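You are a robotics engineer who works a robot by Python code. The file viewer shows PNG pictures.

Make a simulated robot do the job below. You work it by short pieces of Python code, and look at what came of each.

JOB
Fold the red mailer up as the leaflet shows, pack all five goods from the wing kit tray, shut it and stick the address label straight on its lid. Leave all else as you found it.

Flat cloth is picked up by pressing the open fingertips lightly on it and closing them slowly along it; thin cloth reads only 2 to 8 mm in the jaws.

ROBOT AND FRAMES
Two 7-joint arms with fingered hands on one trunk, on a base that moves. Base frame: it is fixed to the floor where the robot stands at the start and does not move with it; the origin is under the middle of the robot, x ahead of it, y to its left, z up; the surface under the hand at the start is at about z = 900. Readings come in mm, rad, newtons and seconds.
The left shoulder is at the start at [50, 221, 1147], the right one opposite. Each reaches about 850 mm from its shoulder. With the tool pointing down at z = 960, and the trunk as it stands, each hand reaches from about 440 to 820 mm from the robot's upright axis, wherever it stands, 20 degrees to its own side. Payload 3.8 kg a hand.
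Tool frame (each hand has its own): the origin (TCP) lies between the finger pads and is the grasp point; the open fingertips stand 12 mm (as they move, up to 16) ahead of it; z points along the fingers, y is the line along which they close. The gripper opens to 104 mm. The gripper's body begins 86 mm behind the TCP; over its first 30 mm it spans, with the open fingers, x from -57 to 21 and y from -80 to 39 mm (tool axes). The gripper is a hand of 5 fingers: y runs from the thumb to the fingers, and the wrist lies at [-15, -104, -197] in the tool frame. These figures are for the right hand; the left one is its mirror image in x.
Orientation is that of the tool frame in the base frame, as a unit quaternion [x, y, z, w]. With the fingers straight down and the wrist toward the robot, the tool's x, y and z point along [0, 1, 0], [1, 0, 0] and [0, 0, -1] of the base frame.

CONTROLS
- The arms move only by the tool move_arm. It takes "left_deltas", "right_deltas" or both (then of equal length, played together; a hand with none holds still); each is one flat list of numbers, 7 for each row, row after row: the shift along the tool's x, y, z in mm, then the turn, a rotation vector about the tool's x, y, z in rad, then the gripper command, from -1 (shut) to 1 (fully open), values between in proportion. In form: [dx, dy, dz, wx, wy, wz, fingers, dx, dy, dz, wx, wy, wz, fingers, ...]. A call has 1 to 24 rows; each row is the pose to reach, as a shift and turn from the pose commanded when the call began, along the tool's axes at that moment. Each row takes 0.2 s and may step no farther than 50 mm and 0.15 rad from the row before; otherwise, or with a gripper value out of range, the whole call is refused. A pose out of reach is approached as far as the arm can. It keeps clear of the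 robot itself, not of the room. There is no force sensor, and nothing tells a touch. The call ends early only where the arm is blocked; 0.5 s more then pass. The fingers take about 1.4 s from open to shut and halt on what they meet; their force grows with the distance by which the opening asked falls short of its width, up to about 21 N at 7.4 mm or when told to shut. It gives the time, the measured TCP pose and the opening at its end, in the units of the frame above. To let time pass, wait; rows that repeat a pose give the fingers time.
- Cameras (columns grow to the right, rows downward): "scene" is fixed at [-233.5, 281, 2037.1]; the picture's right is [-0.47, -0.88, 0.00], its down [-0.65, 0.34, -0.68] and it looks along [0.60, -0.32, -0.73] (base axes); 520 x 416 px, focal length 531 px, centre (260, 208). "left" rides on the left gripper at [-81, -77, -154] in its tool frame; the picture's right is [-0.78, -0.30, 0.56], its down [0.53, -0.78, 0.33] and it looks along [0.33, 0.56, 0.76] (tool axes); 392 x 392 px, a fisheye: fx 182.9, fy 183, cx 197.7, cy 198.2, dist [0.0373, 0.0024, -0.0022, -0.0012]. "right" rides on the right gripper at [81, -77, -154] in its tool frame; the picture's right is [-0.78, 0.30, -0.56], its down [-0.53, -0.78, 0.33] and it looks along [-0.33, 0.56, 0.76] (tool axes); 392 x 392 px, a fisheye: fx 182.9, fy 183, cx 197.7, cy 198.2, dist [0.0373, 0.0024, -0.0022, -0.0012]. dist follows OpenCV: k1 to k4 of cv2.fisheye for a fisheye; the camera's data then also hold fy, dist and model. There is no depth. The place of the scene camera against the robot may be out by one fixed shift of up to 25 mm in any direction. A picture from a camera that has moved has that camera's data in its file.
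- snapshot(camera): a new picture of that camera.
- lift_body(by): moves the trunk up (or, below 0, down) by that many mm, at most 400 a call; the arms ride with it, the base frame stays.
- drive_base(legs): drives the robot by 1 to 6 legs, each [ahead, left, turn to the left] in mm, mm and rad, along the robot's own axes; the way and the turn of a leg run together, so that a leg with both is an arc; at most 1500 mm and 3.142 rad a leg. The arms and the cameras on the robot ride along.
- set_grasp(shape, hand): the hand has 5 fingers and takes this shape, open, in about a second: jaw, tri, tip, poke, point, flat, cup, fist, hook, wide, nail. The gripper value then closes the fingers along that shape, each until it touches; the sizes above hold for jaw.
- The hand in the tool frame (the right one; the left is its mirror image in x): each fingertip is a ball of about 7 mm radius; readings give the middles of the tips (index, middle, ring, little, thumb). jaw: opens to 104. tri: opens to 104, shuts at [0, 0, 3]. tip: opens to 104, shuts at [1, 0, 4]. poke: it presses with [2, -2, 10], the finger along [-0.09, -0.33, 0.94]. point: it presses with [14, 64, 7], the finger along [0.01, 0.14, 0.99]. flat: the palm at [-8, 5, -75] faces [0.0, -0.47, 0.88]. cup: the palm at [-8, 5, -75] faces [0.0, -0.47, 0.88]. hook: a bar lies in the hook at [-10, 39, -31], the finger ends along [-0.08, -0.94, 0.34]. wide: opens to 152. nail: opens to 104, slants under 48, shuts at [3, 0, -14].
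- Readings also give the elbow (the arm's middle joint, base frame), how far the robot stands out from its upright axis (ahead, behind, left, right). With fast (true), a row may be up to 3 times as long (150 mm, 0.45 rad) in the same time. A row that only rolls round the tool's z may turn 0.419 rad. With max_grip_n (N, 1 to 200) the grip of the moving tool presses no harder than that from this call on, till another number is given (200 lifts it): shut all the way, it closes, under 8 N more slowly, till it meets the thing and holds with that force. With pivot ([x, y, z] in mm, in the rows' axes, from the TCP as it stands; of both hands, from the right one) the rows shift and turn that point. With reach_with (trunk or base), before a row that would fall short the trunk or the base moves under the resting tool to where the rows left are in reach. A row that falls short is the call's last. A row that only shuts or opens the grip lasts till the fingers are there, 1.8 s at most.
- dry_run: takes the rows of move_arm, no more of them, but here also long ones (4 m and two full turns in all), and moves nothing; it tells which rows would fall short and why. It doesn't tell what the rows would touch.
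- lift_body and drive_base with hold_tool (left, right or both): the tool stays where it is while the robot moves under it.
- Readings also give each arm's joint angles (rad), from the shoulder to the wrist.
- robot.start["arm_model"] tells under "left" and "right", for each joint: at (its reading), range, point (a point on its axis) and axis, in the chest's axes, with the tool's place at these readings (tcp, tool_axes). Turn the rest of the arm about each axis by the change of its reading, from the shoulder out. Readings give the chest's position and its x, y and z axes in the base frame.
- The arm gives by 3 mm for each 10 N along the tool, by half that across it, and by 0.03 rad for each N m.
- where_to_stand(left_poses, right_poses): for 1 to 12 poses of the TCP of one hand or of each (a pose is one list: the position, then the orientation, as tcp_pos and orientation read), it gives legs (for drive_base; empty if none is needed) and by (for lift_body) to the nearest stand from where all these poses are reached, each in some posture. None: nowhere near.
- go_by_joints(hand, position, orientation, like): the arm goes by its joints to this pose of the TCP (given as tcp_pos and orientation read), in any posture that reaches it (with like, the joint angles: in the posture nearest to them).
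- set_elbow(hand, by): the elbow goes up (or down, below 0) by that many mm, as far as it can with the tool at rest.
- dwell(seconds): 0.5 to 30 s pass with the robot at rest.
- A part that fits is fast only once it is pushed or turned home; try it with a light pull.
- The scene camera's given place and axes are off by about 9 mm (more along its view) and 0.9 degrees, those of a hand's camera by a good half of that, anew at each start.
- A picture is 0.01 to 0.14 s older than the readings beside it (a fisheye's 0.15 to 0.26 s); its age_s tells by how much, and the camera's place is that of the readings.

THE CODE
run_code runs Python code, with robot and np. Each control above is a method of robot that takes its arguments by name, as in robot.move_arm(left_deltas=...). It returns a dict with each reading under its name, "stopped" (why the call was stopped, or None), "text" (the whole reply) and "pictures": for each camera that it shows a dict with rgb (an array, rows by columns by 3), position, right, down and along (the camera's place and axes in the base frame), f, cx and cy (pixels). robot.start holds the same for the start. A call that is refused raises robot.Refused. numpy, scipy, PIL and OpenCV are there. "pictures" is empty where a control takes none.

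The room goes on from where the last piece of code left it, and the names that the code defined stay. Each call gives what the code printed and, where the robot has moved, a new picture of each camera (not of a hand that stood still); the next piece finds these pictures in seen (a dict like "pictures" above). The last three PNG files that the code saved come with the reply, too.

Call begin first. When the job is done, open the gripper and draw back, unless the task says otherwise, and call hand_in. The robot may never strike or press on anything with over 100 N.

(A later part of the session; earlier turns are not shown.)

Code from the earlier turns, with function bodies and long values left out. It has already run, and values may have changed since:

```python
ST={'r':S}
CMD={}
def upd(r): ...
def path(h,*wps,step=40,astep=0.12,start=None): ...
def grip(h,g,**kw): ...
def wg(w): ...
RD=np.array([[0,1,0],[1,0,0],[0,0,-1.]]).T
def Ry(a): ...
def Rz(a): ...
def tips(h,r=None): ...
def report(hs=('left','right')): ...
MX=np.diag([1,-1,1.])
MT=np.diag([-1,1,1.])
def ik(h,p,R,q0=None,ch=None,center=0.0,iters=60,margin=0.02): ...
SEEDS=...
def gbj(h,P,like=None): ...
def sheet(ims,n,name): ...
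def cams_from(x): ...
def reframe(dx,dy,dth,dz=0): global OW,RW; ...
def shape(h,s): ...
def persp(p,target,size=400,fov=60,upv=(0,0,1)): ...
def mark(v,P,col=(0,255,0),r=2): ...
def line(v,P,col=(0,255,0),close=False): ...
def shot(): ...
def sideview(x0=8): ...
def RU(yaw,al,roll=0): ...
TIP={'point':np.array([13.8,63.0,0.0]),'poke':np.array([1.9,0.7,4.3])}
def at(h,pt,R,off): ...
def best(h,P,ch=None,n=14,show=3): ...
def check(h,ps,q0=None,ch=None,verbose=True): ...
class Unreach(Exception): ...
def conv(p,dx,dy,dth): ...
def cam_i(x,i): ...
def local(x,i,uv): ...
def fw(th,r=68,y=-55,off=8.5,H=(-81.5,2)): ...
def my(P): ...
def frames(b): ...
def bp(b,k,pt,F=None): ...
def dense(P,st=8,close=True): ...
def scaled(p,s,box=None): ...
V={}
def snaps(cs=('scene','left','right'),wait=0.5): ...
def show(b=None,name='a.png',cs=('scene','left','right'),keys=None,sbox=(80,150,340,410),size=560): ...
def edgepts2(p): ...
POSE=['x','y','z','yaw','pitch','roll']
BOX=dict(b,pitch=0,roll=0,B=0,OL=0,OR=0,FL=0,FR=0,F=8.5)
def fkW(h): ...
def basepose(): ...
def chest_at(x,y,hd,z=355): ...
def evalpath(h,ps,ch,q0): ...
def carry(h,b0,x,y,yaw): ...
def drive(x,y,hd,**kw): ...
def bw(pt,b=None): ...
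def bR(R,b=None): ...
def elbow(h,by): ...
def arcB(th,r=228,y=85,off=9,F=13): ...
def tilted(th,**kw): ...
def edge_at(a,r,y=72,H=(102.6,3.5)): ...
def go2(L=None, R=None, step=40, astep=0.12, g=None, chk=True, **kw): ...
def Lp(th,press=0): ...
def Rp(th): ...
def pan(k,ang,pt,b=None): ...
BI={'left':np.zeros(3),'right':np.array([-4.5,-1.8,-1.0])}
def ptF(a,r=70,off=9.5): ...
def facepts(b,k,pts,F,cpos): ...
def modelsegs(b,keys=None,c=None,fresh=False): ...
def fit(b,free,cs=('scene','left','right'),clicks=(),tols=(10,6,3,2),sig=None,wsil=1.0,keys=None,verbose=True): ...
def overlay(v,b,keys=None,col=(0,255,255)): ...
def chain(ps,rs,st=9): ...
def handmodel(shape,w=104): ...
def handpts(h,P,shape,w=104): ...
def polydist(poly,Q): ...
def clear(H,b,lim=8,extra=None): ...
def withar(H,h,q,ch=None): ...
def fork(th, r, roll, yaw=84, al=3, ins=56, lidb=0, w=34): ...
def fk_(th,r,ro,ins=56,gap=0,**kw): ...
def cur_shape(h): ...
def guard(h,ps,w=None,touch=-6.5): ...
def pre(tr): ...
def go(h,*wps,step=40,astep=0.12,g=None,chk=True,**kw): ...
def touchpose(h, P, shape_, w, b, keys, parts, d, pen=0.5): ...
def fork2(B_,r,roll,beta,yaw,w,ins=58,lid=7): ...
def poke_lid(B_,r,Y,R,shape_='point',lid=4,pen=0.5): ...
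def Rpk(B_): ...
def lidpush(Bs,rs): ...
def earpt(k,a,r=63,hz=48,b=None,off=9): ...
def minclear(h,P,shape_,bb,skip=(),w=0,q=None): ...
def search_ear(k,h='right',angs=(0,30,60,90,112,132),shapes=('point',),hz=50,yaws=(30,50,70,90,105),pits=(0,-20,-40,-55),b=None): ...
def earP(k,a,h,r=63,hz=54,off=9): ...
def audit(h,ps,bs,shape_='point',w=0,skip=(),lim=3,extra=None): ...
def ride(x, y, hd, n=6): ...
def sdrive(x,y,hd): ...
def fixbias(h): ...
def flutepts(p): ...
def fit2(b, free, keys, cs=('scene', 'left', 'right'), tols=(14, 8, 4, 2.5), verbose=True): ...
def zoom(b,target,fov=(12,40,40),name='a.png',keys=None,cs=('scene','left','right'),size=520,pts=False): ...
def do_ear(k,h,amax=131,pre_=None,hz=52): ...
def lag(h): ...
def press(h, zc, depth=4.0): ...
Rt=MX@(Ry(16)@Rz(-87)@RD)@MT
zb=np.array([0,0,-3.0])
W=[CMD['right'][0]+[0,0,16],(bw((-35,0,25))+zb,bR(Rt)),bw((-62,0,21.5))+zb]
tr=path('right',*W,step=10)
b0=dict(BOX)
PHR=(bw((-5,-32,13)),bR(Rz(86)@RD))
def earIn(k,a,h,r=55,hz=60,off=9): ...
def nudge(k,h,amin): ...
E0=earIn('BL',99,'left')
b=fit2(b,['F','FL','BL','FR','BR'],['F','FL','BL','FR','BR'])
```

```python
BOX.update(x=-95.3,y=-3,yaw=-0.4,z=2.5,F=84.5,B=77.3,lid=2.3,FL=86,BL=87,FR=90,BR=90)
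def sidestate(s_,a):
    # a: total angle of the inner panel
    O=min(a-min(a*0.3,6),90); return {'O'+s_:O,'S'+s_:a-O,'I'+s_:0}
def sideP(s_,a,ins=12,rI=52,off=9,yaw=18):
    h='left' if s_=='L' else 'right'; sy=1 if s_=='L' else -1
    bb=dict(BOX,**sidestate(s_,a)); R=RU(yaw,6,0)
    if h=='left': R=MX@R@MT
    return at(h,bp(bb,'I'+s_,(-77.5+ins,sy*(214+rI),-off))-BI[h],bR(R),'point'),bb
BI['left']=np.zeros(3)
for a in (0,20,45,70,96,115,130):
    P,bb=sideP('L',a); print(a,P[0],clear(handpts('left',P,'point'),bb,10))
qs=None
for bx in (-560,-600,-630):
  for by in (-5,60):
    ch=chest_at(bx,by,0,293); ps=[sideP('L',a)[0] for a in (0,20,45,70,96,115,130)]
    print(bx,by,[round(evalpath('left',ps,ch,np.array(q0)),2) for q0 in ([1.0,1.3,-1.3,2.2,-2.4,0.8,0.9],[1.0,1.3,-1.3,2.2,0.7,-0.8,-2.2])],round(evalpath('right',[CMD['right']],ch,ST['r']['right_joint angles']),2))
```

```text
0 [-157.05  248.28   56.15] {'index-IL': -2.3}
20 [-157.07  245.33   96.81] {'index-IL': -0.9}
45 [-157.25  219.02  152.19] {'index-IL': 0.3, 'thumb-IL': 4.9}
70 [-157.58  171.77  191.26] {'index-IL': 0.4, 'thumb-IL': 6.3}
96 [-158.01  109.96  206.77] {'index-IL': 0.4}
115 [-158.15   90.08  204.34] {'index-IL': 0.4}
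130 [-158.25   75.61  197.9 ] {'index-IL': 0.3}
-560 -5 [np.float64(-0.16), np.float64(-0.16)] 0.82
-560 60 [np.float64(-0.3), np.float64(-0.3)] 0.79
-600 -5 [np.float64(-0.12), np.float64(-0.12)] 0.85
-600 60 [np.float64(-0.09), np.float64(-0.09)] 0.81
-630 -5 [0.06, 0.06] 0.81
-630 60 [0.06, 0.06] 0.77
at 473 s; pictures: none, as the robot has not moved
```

```python
def sideP(s_,a,ins=12,rI=52,off=9.3,yaw=18,roll=0,al=6):
    h='left' if s_=='L' else 'right'; sy=1 if s_=='L' else -1
    bb=dict(BOX,**sidestate(s_,a)); R=RU(yaw,al,roll)
    if h=='left': R=MX@R@MT
    return at(h,bp(bb,'I'+s_,(-77.5+ins,sy*(214+rI),-off))-BI[h],bR(R),'point'),bb
for bx in (-600,-650):
 ch=chest_at(bx,-5,0,293)
 for yaw in (15,30):
  for roll in (0,20,40):
    L=[sideP('L',a,yaw=yaw,roll=roll) for a in (0,20,45,70,96,115,130)]; ps=[l[0] for l in L]
    c=min(minclear('left',P,'point',bb,skip=('index-IL',))[1] for P,bb in L)
    print(bx,yaw,roll,c,[round(evalpath('left',ps,ch,np.array(q0)),2) for q0 in ([1.0,1.3,-1.3,2.2,-2.4,0.8,0.9],[1.0,1.3,-1.3,2.2,0.7,-0.8,-2.2])],round(evalpath('right',[CMD['right']],ch,ST['r']['right_joint angles']),2))
```

```text
-600 15 0 5.3 [np.float64(-0.15), np.float64(-0.15)] 0.85
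-600 15 20 3.4 [0.02, 0.02] 0.85
-600 15 40 2.6 [0.04, 0.02] 0.85
-600 30 0 2.9 [np.float64(-0.04), np.float64(-0.05)] 0.85
-600 30 20 4.3 [0.1, np.float64(-0.12)] 0.85
-600 30 40 3.5 [0.19, np.float64(-0.27)] 0.85
-650 15 0 5.3 [0.13, 0.13] 0.79
-650 15 20 3.4 [0.19, 0.19] 0.79
-650 15 40 2.6 [0.23, 0.09] 0.79
-650 30 0 2.9 [0.18, 0.14] 0.79
-650 30 20 4.3 [0.28, np.float64(-0.12)] 0.79
-650 30 40 3.5 [0.38, np.float64(-0.59)] 0.79
at 473 s; pictures: none, as the robot has not moved
```

```python
go('left',(np.array([-90,310,280.]),Rz(-40)@Ry(-5)@RD))
go('right',CMD['right'][0]+[0,0,22],step=10)
drive(-650,-4,0,hold_tool='right'); report()
RLu=MX@RU(22,6,12)@MT
P=at('left',(-190,300,200),MX@RU(28,12,12)@MT,'point'); q,e,er=ik('left',*P,np.array([1.0,1.3,-1.3,2.2,-2.0,0.9,0.6]),center=0.3); print(q,e,P[0])
gbj('left',P,q)
go('right',(PHR[0]+[0,0,20],PHR[1]),step=10); press('right',13.8)
```

```text
left p [-90.3, 310.6, 284.0] err [-0.3, 0.6, 4.0] rerr [-0.0, 0.003, -0.002] w 0.0 q [1.74, 1.5, -1.1, 1.9, 1.92, -1.36, -0.2] el [-440.0, 503.0, 306.0]
right p [-100.4, -36.1, 32.0] err [-0.6, -0.6, -0.7] rerr [0.004, -0.003, 0.002] w 83.6 q [1.42, 0.77, -1.45, 1.87, 1.69, -0.98, -0.52] el [-275.0, -415.0, 237.0]
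base [-652.8   -3.1    0. ]
left p [-215.3, 317.6, 282.3] err [0.0, 0.0, 0.0] rerr [0.0, 0.0, 0.0] w 0.0 q [1.74, 1.5, -1.1, 1.9, 1.92, -1.36, -0.2] el [-568.0, 503.0, 307.0]
right p [-100.5, -37.5, 32.3] err [0.0, 0.0, 0.0] rerr [0.0, 0.0, 0.0] w 83.6 q [1.44, 0.52, -1.4, 1.29, 1.84, -1.1, -0.85] el [-355.0, -347.0, 236.0]
[ 1.25  1.69 -0.81  2.14 -1.21  1.11  0.13] 2.3654244077018384e-13 [-178.35  293.35  263.08]
left p [-177.8, 292.9, 262.2] err [0.6, -0.4, -0.9] rerr [0.004, 0.0, -0.002] w 0.0 q [1.34, 1.68, -0.9, 2.14, -1.23, 1.12, 0.13] el [-616.0, 511.0, 307.0]
right p [-99.7, -35.4, 31.6] err [0.0, 0.1, -1.4] rerr [0.004, -0.001, -0.0] w 83.9 q [1.44, 0.51, -1.41, 1.28, 1.84, -1.1, -0.86] el [-356.0, -344.0, 236.0]
  press right bias -0.9 push 4.0 tcp z 13.8
at 491 s; pictures: scene, left
```

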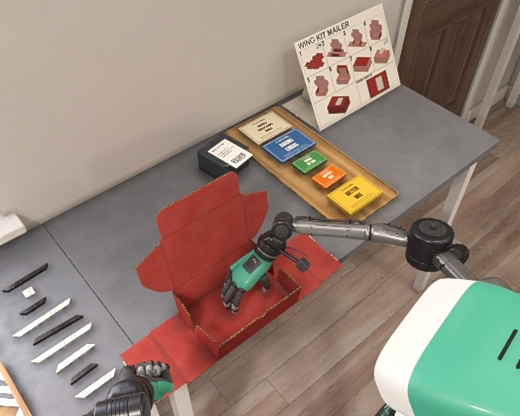

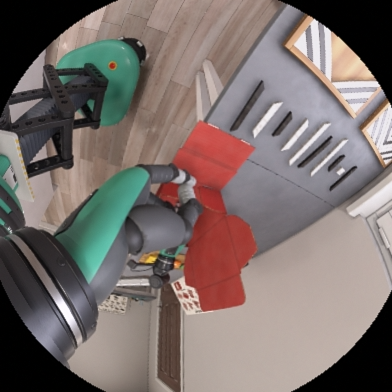

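```python
def sP(s_,a,**kw): return sideP(s_,a,yaw=22,roll=12,**kw)
P0,_=sP('L',0,ins=-16,off=14)
go('left',(P0[0]+[-10,0,60],P0[1]),P0); fixbias('left'); snaps(); b=fit(BOX,['x','y','z','yaw','F','B','lid'])
t=tips('left')[0]; print(t,bp(b,'IL',(-77.5,266)))
v=persp(V['left'],(-165,262,0),600,45); overlay(v,dict(b,z=2)); mark(v,t); line(v,[(-151.5,290,0),(-151.5,400,0)],(255,255,0))
w=persp(V['scene'],(-165,262,0),600,7); overlay(w,dict(b,z=2)); mark(w,t); line(w,[(-151.5,290,0),(-151.5,400,0)],(255,255,0))
sheet([v['rgb'],w['rgb']],2,'a.png')
```

```text
left p [-181.0, 259.1, 51.3] err [-0.2, -1.7, -1.3] rerr [0.003, -0.005, -0.002] w 0.0 q [0.94, 1.65, -1.28, 2.28, -2.08, 0.39, 0.6] el [-605.0, 508.0, 297.0]
  bias left [-0.16 -1.36 -0.59]
{'x': -96.1, 'y': -3.5, 'z': 3.9, 'yaw': -0.3, 'F': 84.5, 'B': 77.1, 'lid': 2.8} {'scene': (463, 1679), 'left': (338, 424), 'right': (681, 1028)}
[-186.71  263.14  -10.52] [-172.11  262.95    3.94]
at 493 s; pictures: scene, right, left, a.png
```

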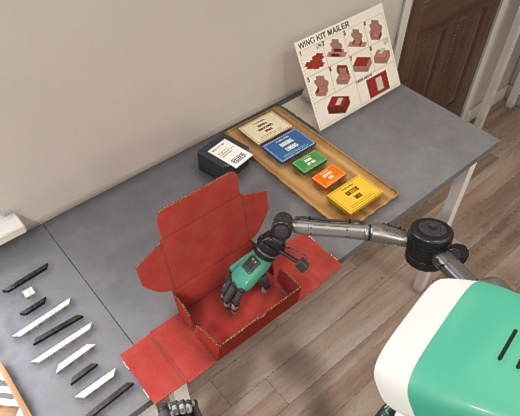

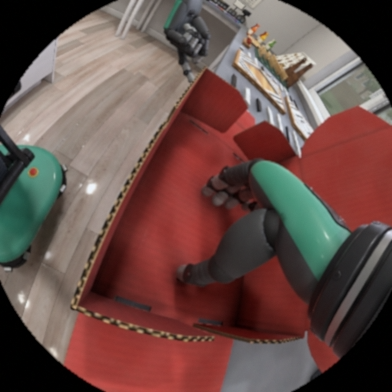

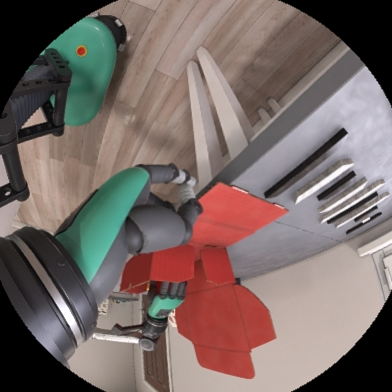

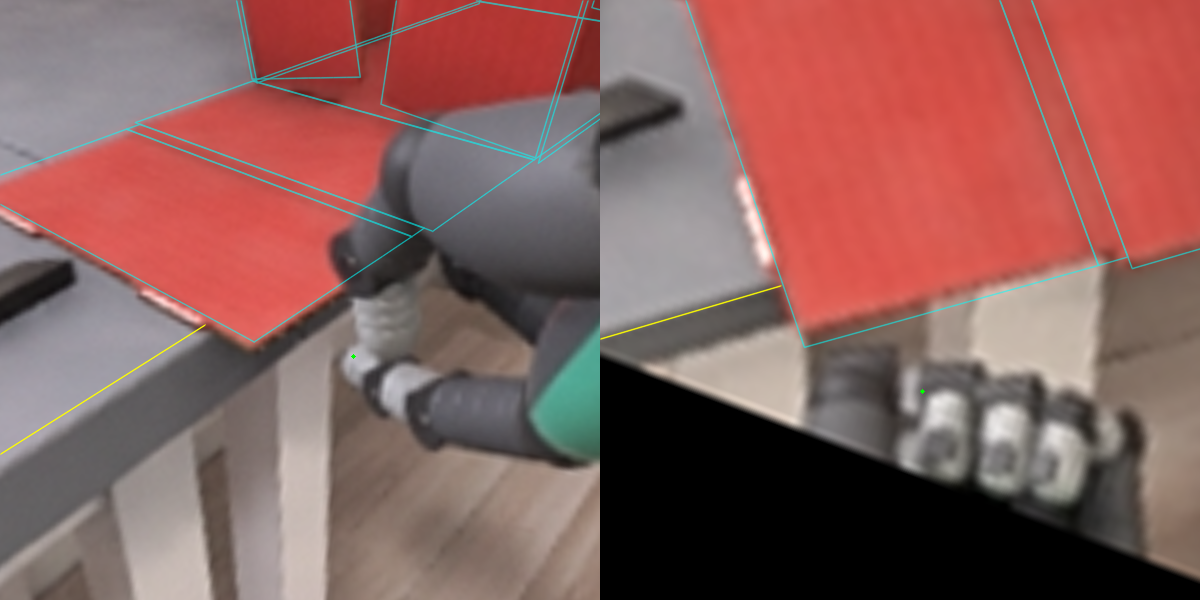

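```python
BOX.update(x=-95.8,y=-3.3,yaw=-0.35)
W=[sP('L',0,ins=11,off=14)[0],sP('L',0,ins=11,off=9)[0]]+[sP('L',a,ins=i)[0] for a,i in ((5,11),(10,12),(20,13),(30,13),(40,13),(50,13))]
print([np.round(w[0]+w[1]@(TIP['point']*[-1,1,1])) for w in W[:3]])
go('left',*W,step=7)
snaps(); b=fit(dict(BOX,**sidestate('L',50)),['x','y','yaw','OL','SL']); show(b,sbox=(80,140,360,416)); print(tips('left')[0])
```

```text
[array([-161.,  264.,  -11.]), array([-161.,  264.,   -6.]), array([-161.,  265.,    4.])]
left p [-153.2, 224.5, 163.6] err [-0.6, -0.0, 0.1] rerr [0.005, -0.002, -0.003] w 0.0 q [1.11, 1.55, -1.03, 2.31, -1.81, 0.75, 0.58] el [-581.0, 507.0, 291.0]
{'x': -96.0, 'y': -4.0, 'yaw': -0.3, 'OL': 40.4, 'SL': 12.4} {'scene': (435, 1675), 'left': (297, 355), 'right': (731, 1067)}
[-159.35  226.95   98.91]
at 499 s; pictures: scene, left, a.png
```

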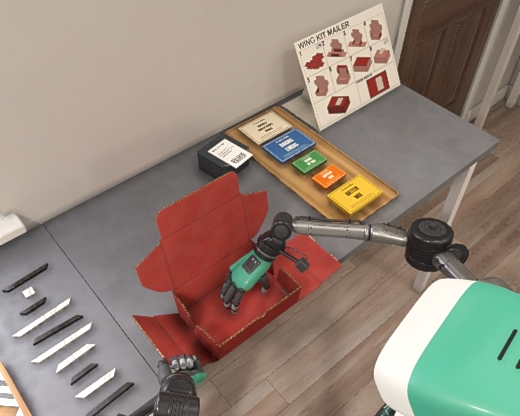

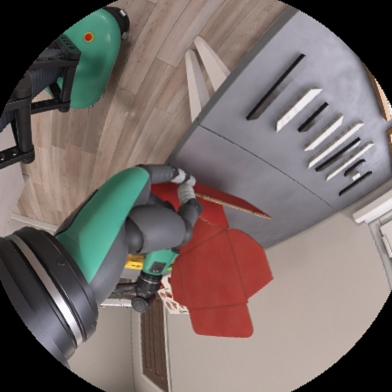

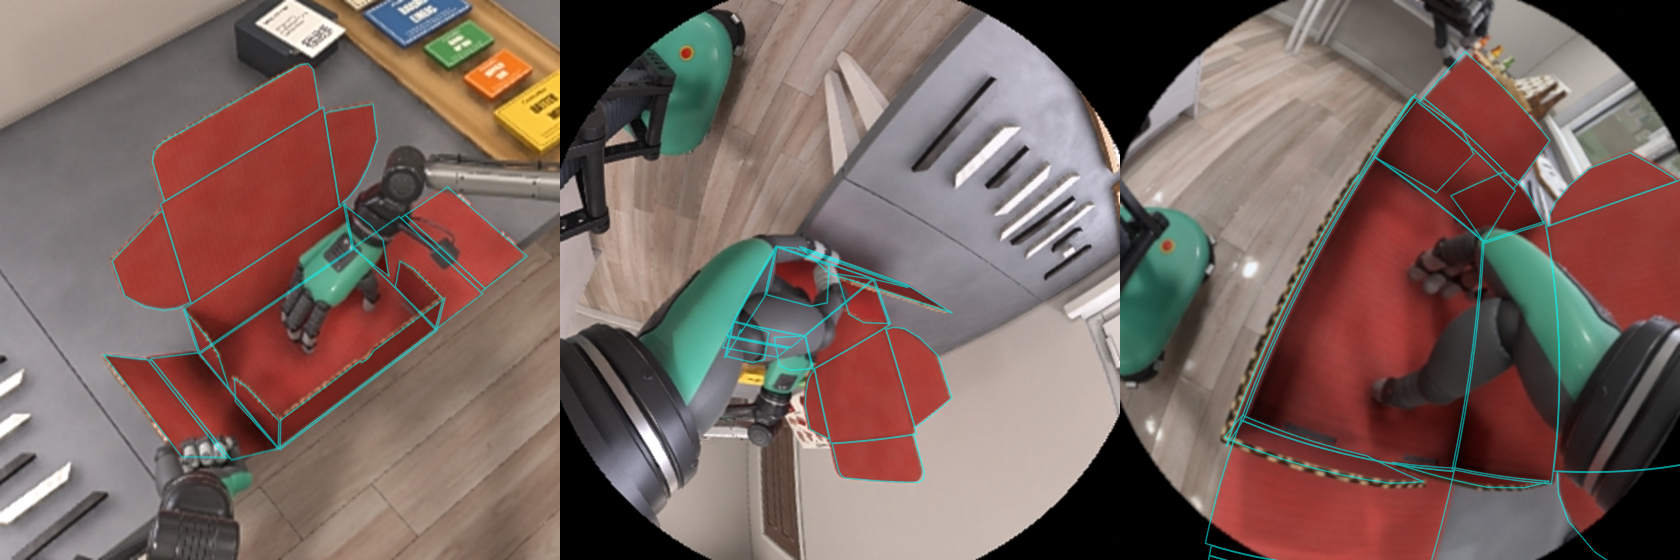

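```python
def sidestate(s_,a):
    O=min(a-min(a*0.3,12),90); return {'O'+s_:O,'S'+s_:(a-O)/2,'I'+s_:(a-O)/2}
go('left',*[sP('L',a,ins=13)[0] for a in (62,72,82,92,102,112,122,130)],step=7)
snaps(); b=fit(dict(BOX,**sidestate('L',130)),['x','y','yaw','OL','SL','IL','F','B'],sig={'SL':10,'IL':10}); show(b,sbox=(80,140,360,416)); print(tips('left')[0]); report(['right'])
```

```text
left p [-153.4, 92.5, 201.4] err [0.1, 1.0, -0.2] rerr [0.004, 0.001, 0.0] w 95.9 q [1.32, 1.08, -1.09, 2.34, -2.1, 1.15, 1.0] el [-457.0, 461.0, 251.0]
{'x': -96.5, 'y': -3.5, 'yaw': -0.1, 'OL': 90.3, 'SL': 17.8, 'IL': 17.1, 'F': 84.5, 'B': 77.1} {'scene': (361, 1601), 'left': (384, 468), 'right': (692, 1001)}
[-159.3    95.24  137.75]
right p [-99.2, -34.3, 13.6] err [0.5, 1.2, 2.9] rerr [0.007, -0.005, -0.0] w 80.8 q [1.4, 0.5, -1.41, 1.26, 1.83, -1.08, -0.89] el [-353.0, -339.0, 228.0]
at 505 s; pictures: scene, left, a.png
```

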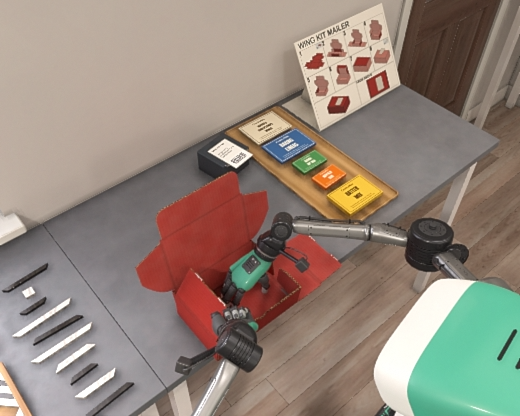

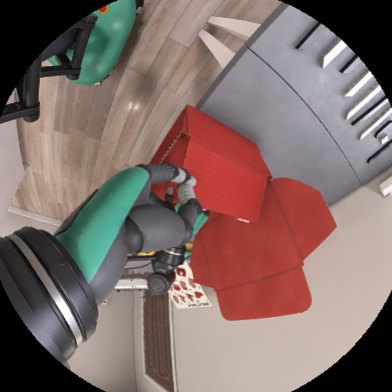

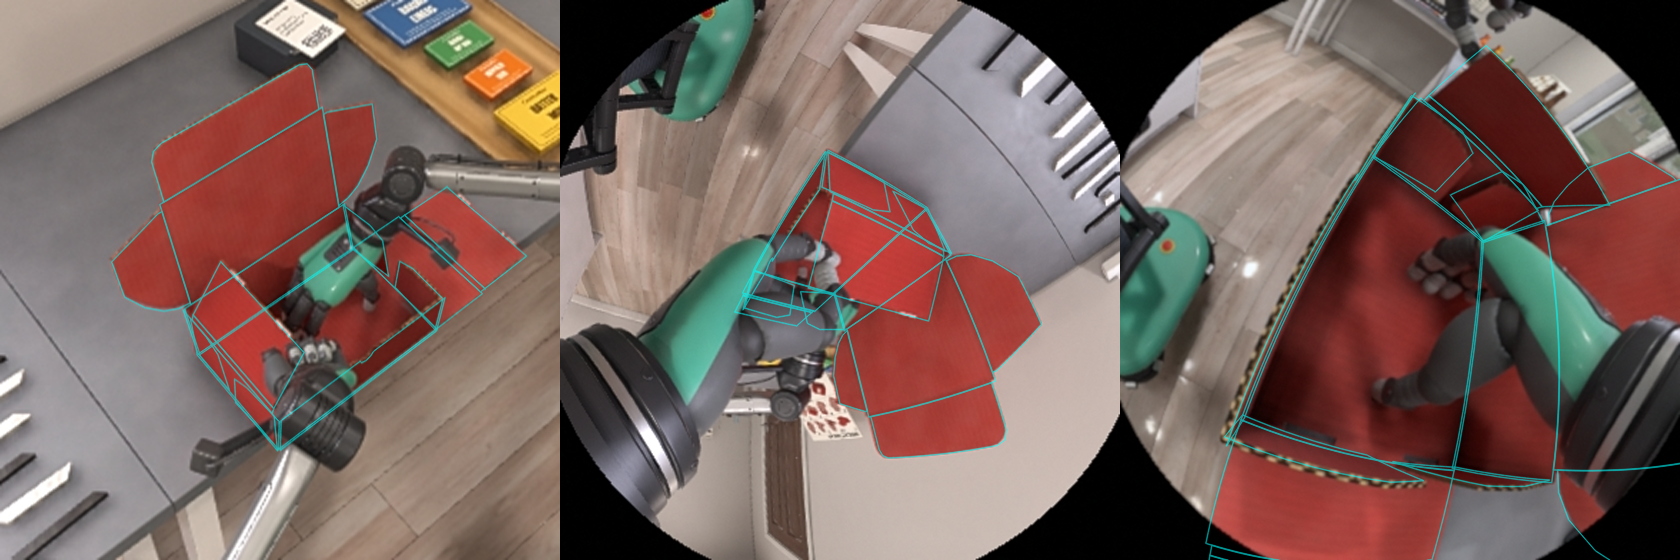

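```python
BOX.update(x=-96.2,y=-3.5,yaw=-0.2)
def sP2(s_,O,SI,ins=13,rI=52,off=9.3):
    h='left' if s_=='L' else 'right'; sy=1 if s_=='L' else -1
    bb=dict(BOX,**{'O'+s_:O,'S'+s_:SI/2,'I'+s_:SI/2}); R=RU(22,6,12)
    if h=='left': R=MX@R@MT
    return at(h,bp(bb,'I'+s_,(-77.5+ins,sy*(214+rI),-off))-BI[h],bR(R),'point'),bb
go('left',*[sP2('L',O,SI)[0] for O,SI in ((90,28),(86,20),(78,14),(75,12))],step=7)
BOX.update(OL=75,SL=6,IL=6)
BI['right']=np.array([0,0,-0.8])
Rp=bR(Ry(-14)@Rz(90)@RD)
def pinchE(B_,r=60,hz=40): return (bp(dict(BOX,B=B_,BR=90),'BR',(81.5+hz,-123.5-r))+[0,0,3]-BI['right'],Rp)
Pe=pinchE(77.3); print(Pe[0])
W=[CMD['right'][0]+[0,0,30],(bw((0,-40,135)),CMD['right'][1]),(Pe[0]+[-18,0,80],Rp)]
tr=path('right',*W,step=15); audit('right',tr,[BOX]*len(tr),'jaw',84,skip=('*base','*table'))
tr=path('right',Pe,step=10,start=tr[-1]); audit('right',tr,[BOX]*len(tr),'jaw',40,skip=('*base','*table'))
audit('right',[pinchE(92)],[dict(BOX,B=92)],'jaw',3,skip=('*BR',),lim=0)
go('right',*W,step=25); grip('right',wg(40)); go('right',Pe,step=15); fixbias('right')
snaps(); b=fit(BOX,['x','y','yaw','OL','SL','F','B']); b=fit2(b,['BR','FR'],['BR','FR']); zoom(b,Pe[0],fov=(12,40,60),keys=['BR','FR','base','B']); print(tips('right'))
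```

```text
left p [-154.8, 154.5, 204.5] err [-0.9, 0.1, -0.3] rerr [-0.001, 0.0, -0.004] w 95.9 q [1.26, 1.31, -1.03, 2.35, -1.93, 1.0, 0.83] el [-514.0, 491.0, 271.0]
[ -64.87 -127.11   58.51]
  audit right {}
  audit right {}
  audit right {}
right p [-84.1, -128.3, 137.5] err [-1.2, -1.2, -1.0] rerr [0.007, 0.002, -0.005] w 84.0 q [1.54, 0.77, -1.28, 1.48, 1.85, -1.18, -1.01] el [-390.0, -412.0, 275.0]
right p [-84.0, -128.4, 137.3] err [-1.2, -1.3, -1.2] rerr [0.005, 0.004, -0.003] w 40.6 q [1.54, 0.77, -1.28, 1.47, 1.85, -1.19, -1.01] el [-390.0, -412.0, 275.0]
right p [-65.8, -124.7, 58.5] err [-0.9, 2.4, -0.0] rerr [-0.0, 0.0, 0.003] w 40.8 q [1.43, 0.72, -1.33, 1.37, 1.82, -1.08, -1.13] el [-384.0, -400.0, 244.0]
  bias right [-0.66  1.67 -0.18]
{'x': -96.2, 'y': -4.5, 'yaw': -0.0, 'OL': 73.6, 'SL': 6.4, 'F': 83.4, 'B': 77.4} {'scene': (335, 1506), 'left': (332, 396), 'right': (638, 777)}
{'BR': 90.4, 'FR': 90.1} {'scene': 26, 'left': 0, 'right': 451}
[[ -70.94  -97.22   53.19]
 [ -53.54  -97.54   57.  ]
 [ -39.49  -96.65   65.14]
 [ -26.74  -95.16   80.16]
 [ -65.19 -152.63   55.57]]
at 515 s; pictures: scene, right, left, a.png
```

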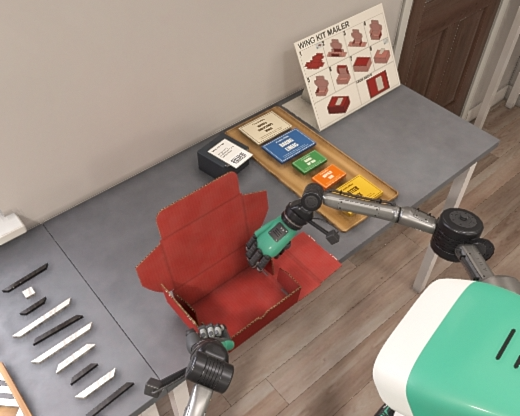

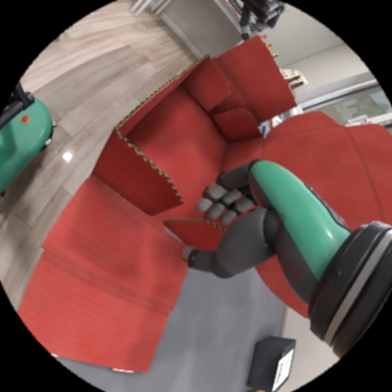

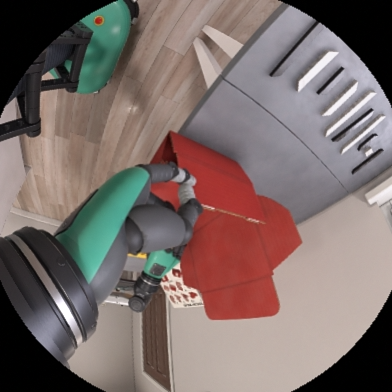

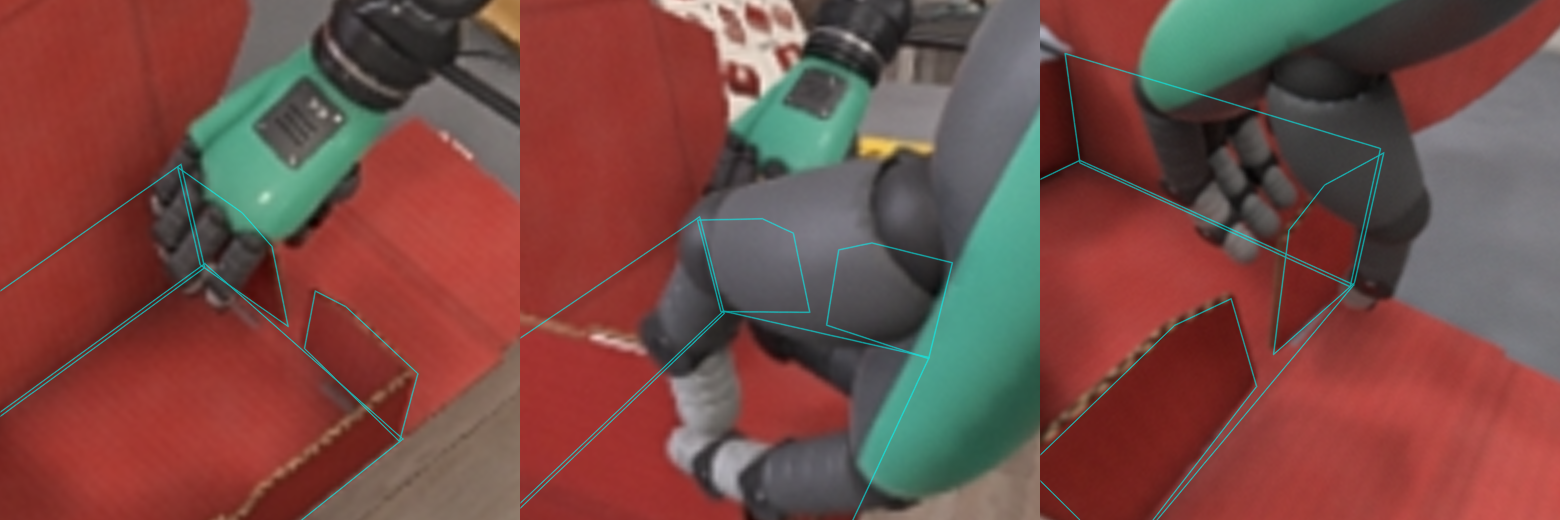

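```python
BOX.update(x=-96.2,y=-4.2,yaw=-0.1,F=83.5)
go('right',pinchE(77.3)); grip('right',-1); print(ST['r']['right_fingertips'])
go('right',*[pinchE(B_) for B_ in (81,85,88,90,92)],step=3)
go('right',CMD['right'][0]+[0,0,-2])
snaps(); b=fit(dict(BOX,B=90),['x','y','yaw','OL','SL','F','B','lid']); show(b,sbox=(80,140,360,416)); report()
```

```text
right p [-63.6, -130.5, 58.2] err [0.4, -1.1, 0.3] rerr [-0.0, 0.0, 0.003] w 40.8 q [1.43, 0.72, -1.33, 1.36, 1.83, -1.08, -1.14] el [-382.0, -401.0, 242.0]
right p [-63.6, -130.3, 57.9] err [0.4, -0.9, 0.0] rerr [-0.002, 0.001, 0.004] w 2.3 q [1.43, 0.72, -1.33, 1.36, 1.82, -1.08, -1.14] el [-382.0, -401.0, 242.0]
[[5.8, 5.3, 3.3], [-10.8, 5.2, 2.5], [-27.7, 3.1, -0.2], [-43.2, 4.5, -11.6], [0.4, -7.6, 2.3]]
right p [-77.1, -127.2, 44.8] err [-1.5, 2.2, 1.2] rerr [0.001, -0.006, 0.005] w 0.0 q [1.4, 0.75, -1.33, 1.43, 1.8, -1.04, -1.12] el [-389.0, -407.0, 235.0]
right p [-77.1, -127.4, 44.5] err [-1.5, 2.1, 2.9] rerr [0.001, -0.006, 0.003] w 0.0 q [1.4, 0.75, -1.33, 1.43, 1.8, -1.04, -1.13] el [-389.0, -407.0, 235.0]
{'x': -97.2, 'y': -14.5, 'yaw': -0.4, 'OL': 69.1, 'SL': 7.8, 'F': 83.6, 'B': 89.0, 'lid': 3.3} {'scene': (334, 1488), 'left': (305, 391), 'right': (553, 671)}
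left p [-154.4, 154.0, 204.9] err [-0.5, -0.4, 0.1] rerr [0.0, 0.001, -0.003] w 95.9 q [1.27, 1.31, -1.02, 2.35, -1.93, 1.01, 0.83] el [-518.0, 493.0, 267.0]
right p [-76.9, -127.5, 44.5] err [-1.3, 1.9, 2.9] rerr [0.003, -0.006, 0.003] w 0.0 q [1.4, 0.75, -1.33, 1.43, 1.8, -1.04, -1.12] el [-389.0, -404.0, 235.0]
at 521 s; pictures: scene, right, a.png
```

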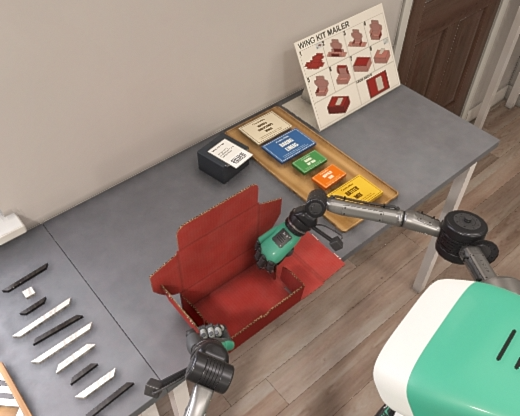

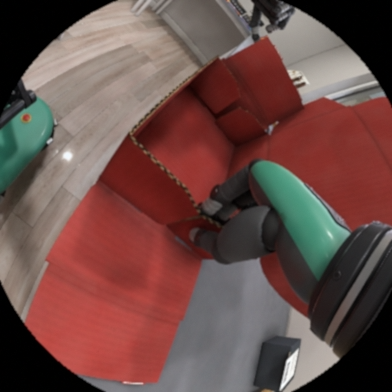

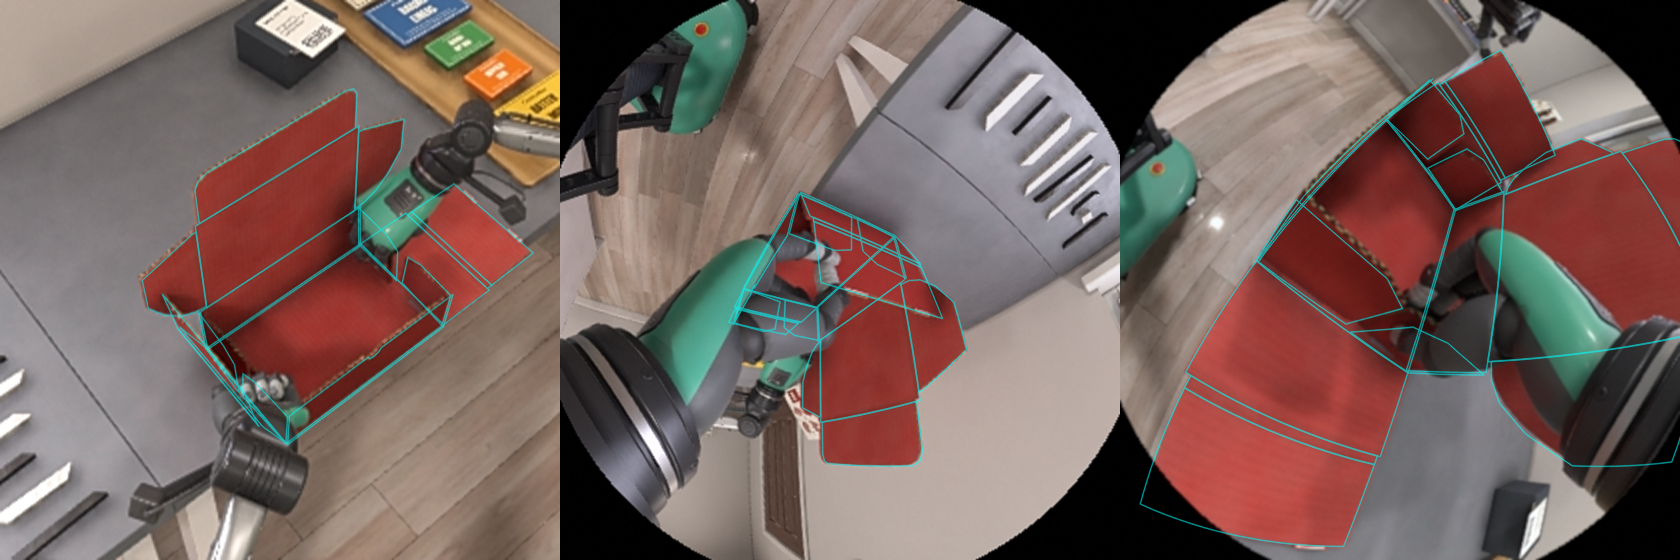

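```python
b=fit(b,POSE+['OL','SL','F','B','lid']); b=fit2(b,['F','FR','FL','BL'],['F','FR','FL','BL'])
BOX.update(x=b['x'],y=b['y'],yaw=b['yaw'],B=b['B'],lid=b['lid'],BR=99)
go('left',*[sP2('L',O,SI)[0] for O,SI in ((75,13),(82,15),(90,20),(91,35),(91,50),(91,62))],step=6)
snaps(); b=fit(dict(BOX,OL=90,SL=30,IL=30),['x','y','yaw','OL','SL','IL','F','B','lid'],sig={'SL':10,'IL':10}); show(b,sbox=(80,140,360,416)); zoom(b,bw((0,120,70)),fov=(12,60,45),keys=['FL','BL','base','IL'],name='b.png')
```

```text
{'x': -97.3, 'y': -13.9, 'z': 2.7, 'yaw': -0.6, 'pitch': -0.8, 'roll': -0.3, 'OL': 71.1, 'SL': 5.1, 'F': 84.5, 'B': 88.5, 'lid': 3.1} {'scene': (334, 1488), 'left': (313, 391), 'right': (556, 671)}
{'F': 85.9, 'FR': 92.4, 'FL': 96.3, 'BL': 95.9} {'scene': 407, 'left': 3, 'right': 330}
left p [-154.4, 62.6, 187.7] err [0.4, 0.2, 0.8] rerr [0.003, 0.003, 0.004] w 95.9 q [1.28, 0.97, -1.12, 2.33, -2.21, 1.19, 1.07] el [-434.0, 440.0, 241.0]
{'x': -100.8, 'y': -16.0, 'yaw': 1.3, 'OL': 90.1, 'SL': 28.9, 'IL': 28.4, 'F': 83.7, 'B': 88.2, 'lid': 2.9} {'scene': (318, 1494), 'left': (382, 458), 'right': (525, 663)}
at 526 s; pictures: scene, left, a.png, b.png
```

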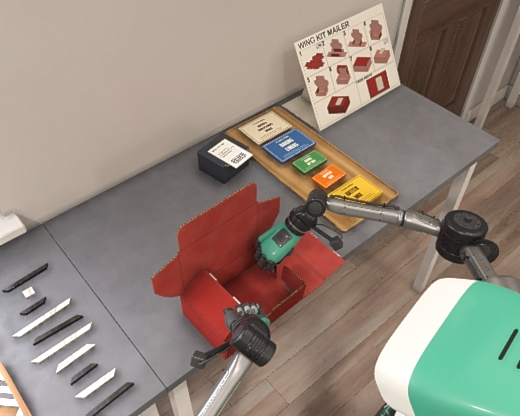

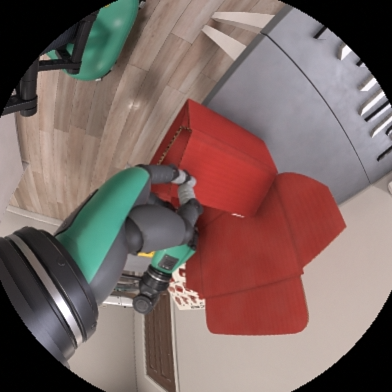

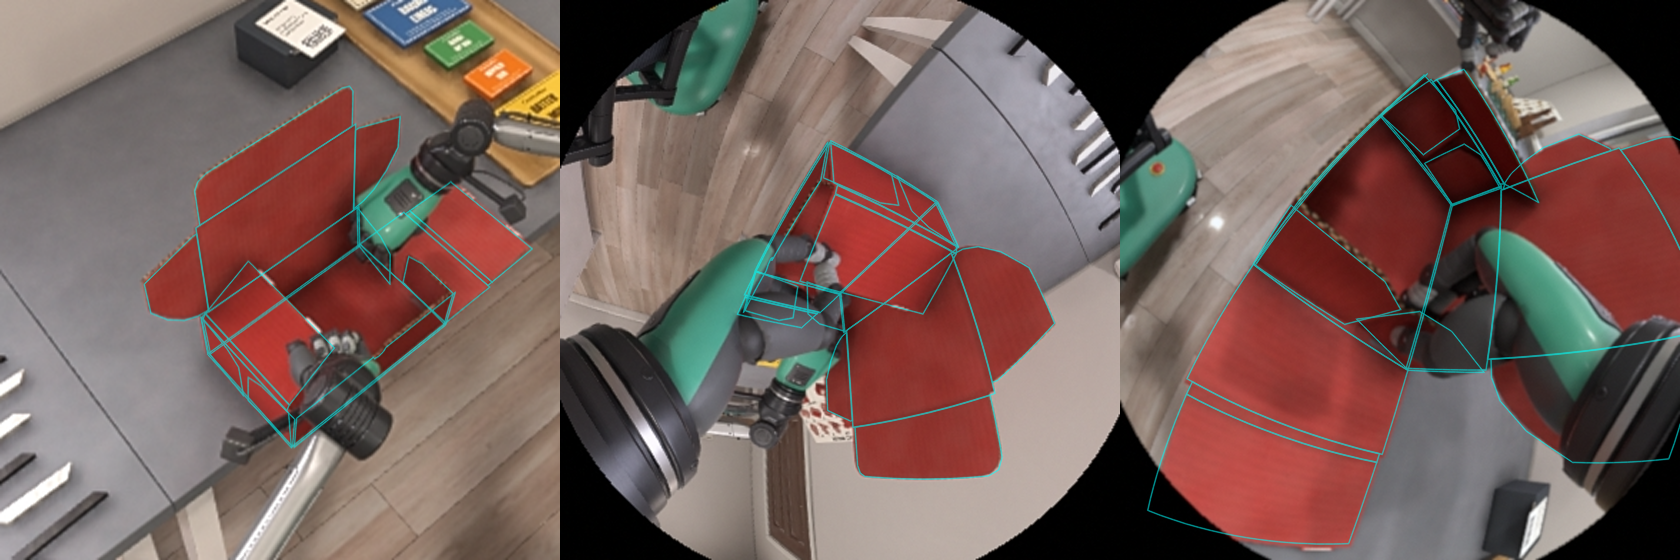

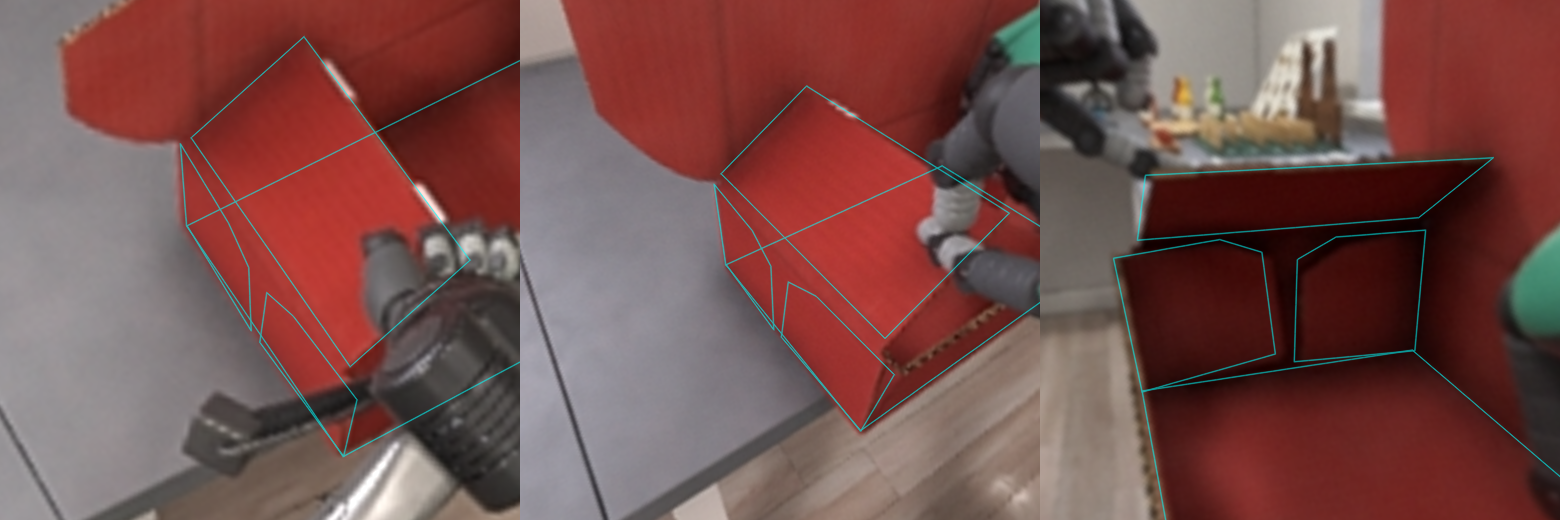

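```python
BOX.update(x=b['x'],y=b['y'],yaw=b['yaw'])
go('left',*[sP2('L',O,SI,ins=15)[0] for O,SI in ((90.5,68),(90.5,78),(90.5,90))],step=6)
snaps(); b=fit(dict(BOX,OL=90,SL=44,IL=44),['x','y','yaw','OL','SL','IL','F','B','lid'],sig={'SL':10,'IL':10}); zoom(b,bw((0,100,70)),fov=(12,60,45),keys=['FL','BL','base','IL'],name='b.png')
BOX.update(x=b['x'],y=b['y'],yaw=b['yaw'])
go('left',*[sP2('L',O,SI,ins=14)[0] for O,SI in ((88,80),(80,68),(70,56),(60,46),(52,38))],step=7)
go('left',CMD['left'][0]+[-35,10,5],step=15)
snaps(wait=1); b=fit(dict(b,OL=62,SL=24,IL=24),['x','y','yaw','OL','SL','IL','F','B','lid'],sig={'SL':10,'IL':10}); show(b,sbox=(80,140,360,416))
```

```text
left p [-158.5, 48.5, 163.3] err [-0.0, 0.8, 0.6] rerr [0.002, -0.0, 0.003] w 95.9 q [1.27, 0.92, -1.2, 2.33, -2.34, 1.21, 1.17] el [-426.0, 427.0, 229.0]
{'x': -101.4, 'y': -16.2, 'yaw': 1.5, 'OL': 88.8, 'SL': 45.9, 'IL': 46.6, 'F': 83.5, 'B': 88.0, 'lid': 2.9} {'scene': (308, 1441), 'left': (416, 475), 'right': (547, 736)}
left p [-164.5, 168.0, 191.2] err [-1.2, 0.5, 0.6] rerr [-0.001, 0.002, 0.001] w 0.1 q [1.22, 1.38, -1.04, 2.4, -1.97, 0.96, 0.86] el [-536.0, 497.0, 275.0]
left p [-197.5, 179.0, 195.2] err [0.8, 1.6, -0.4] rerr [-0.001, -0.0, -0.001] w 0.1 q [1.21, 1.53, -1.01, 2.51, -1.92, 0.91, 0.87] el [-574.0, 504.0, 296.0]
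{'x': -101.4, 'y': -16.4, 'yaw': 1.6, 'OL': 65.8, 'SL': 33.6, 'IL': 33.4, 'F': 83.4, 'B': 87.2, 'lid': 4.0} {'scene': (321, 1488), 'left': (291, 332), 'right': (542, 721)}
at 534 s; pictures: scene, left, b.png, a.png
```

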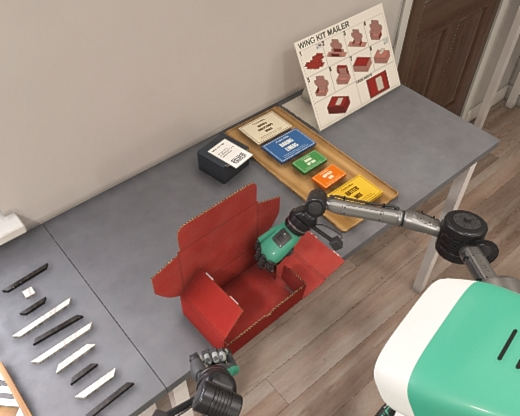

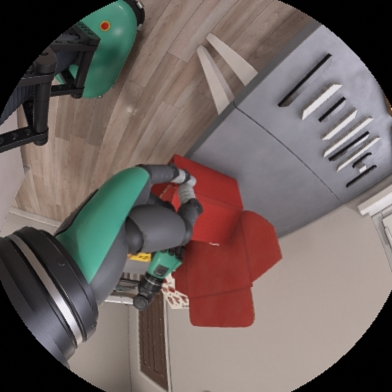

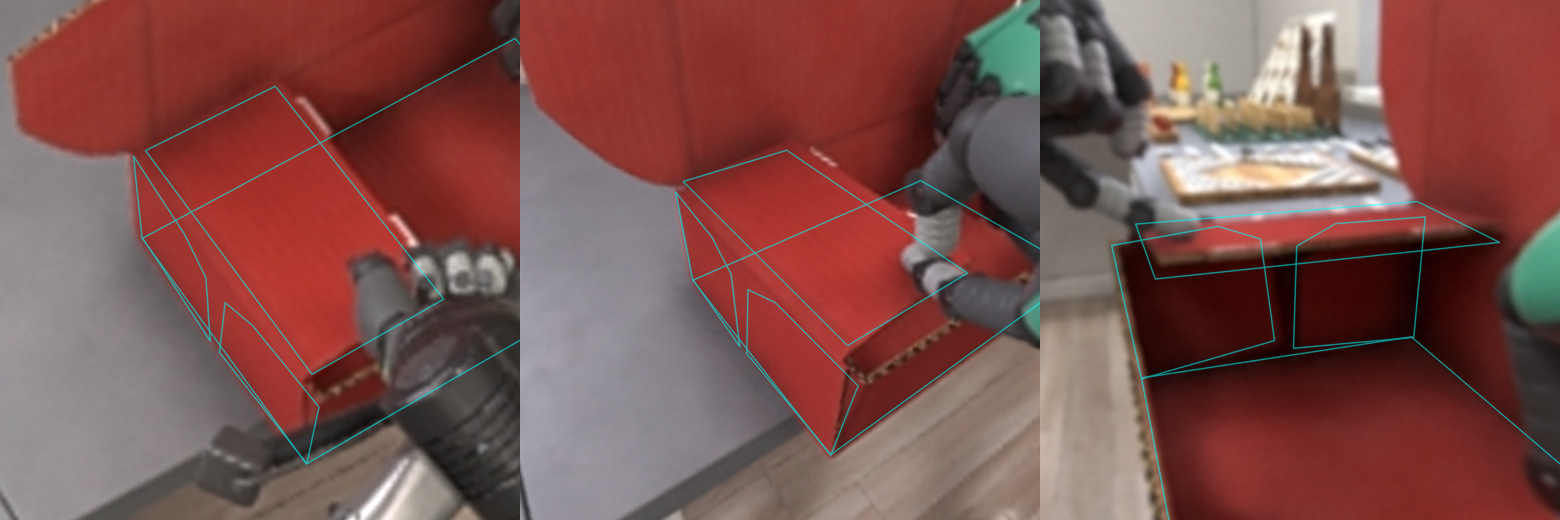

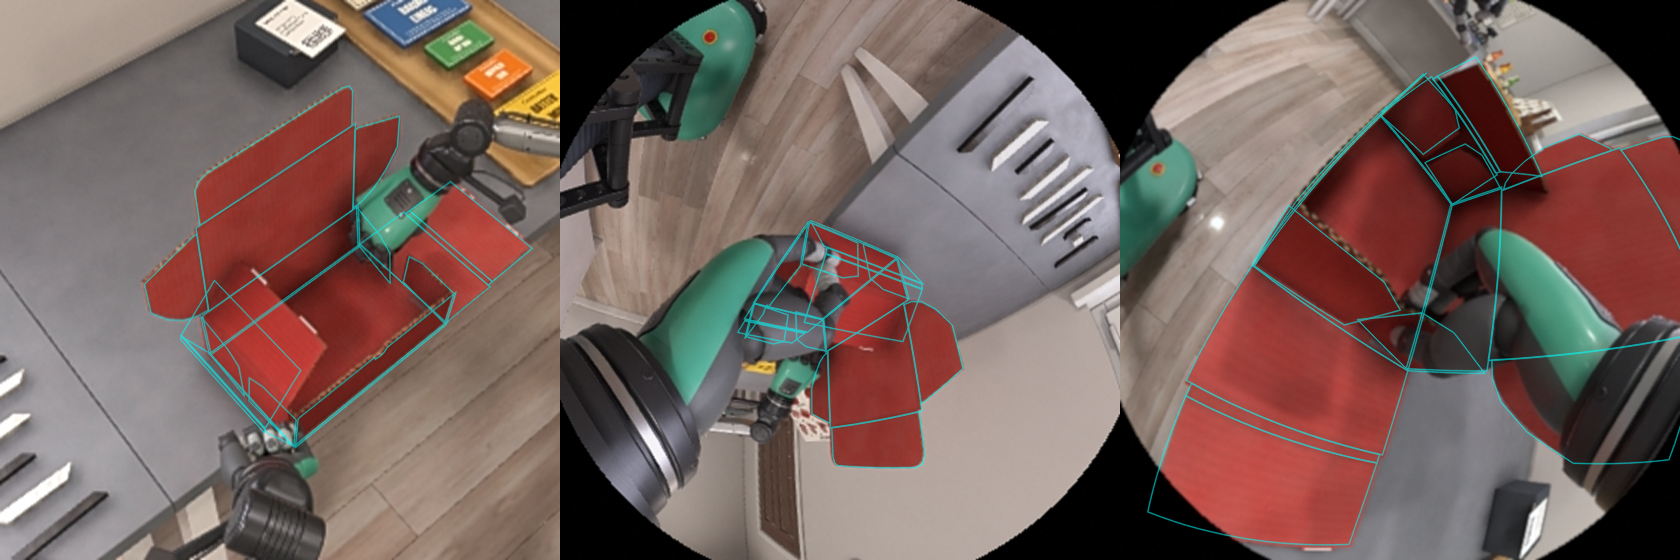

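```python
b=fit(dict(b,OL=86,SL=31,IL=31),['OL','SL','IL'],sig={'SL':10,'IL':10},tols=(6,4,2)); zoom(b,bw((0,100,70)),fov=(12,60,45),keys=['OL','base','IL'],name='a.png')
go('left',(CMD['left'][0]+[10,120,60],MX@RU(28,12,12)@MT))
P=(np.array([-130,290,270.]),Rz(-55)@RD); q,e,er=ik('left',*P,SEEDS[0],center=0.3); print(q,e)
gbj('left',P,q); shape('left','jaw')
```

```text
{'OL': 86.8, 'SL': 31.3, 'IL': 30.8} {'scene': (341, 1488), 'left': (282, 332), 'right': (500, 721)}
left p [-186.7, 297.4, 255.5] err [1.7, -0.1, -0.1] rerr [0.002, -0.004, 0.001] w 0.1 q [1.41, 1.72, -1.01, 2.17, -1.22, 1.08, 0.1] el [-629.0, 506.0, 315.0]
[ 1.68  1.09 -1.09  1.47  1.87 -1.51 -0.51] 2.8457214390443806e-13
left p [-129.9, 290.2, 269.8] err [0.1, 0.2, -0.2] rerr [-0.0, 0.002, 0.002] w 0.1 q [1.63, 1.08, -1.01, 1.47, 1.83, -1.54, -0.5] el [-452.0, 461.0, 303.0]
at 542 s; pictures: scene, left, a.png
```

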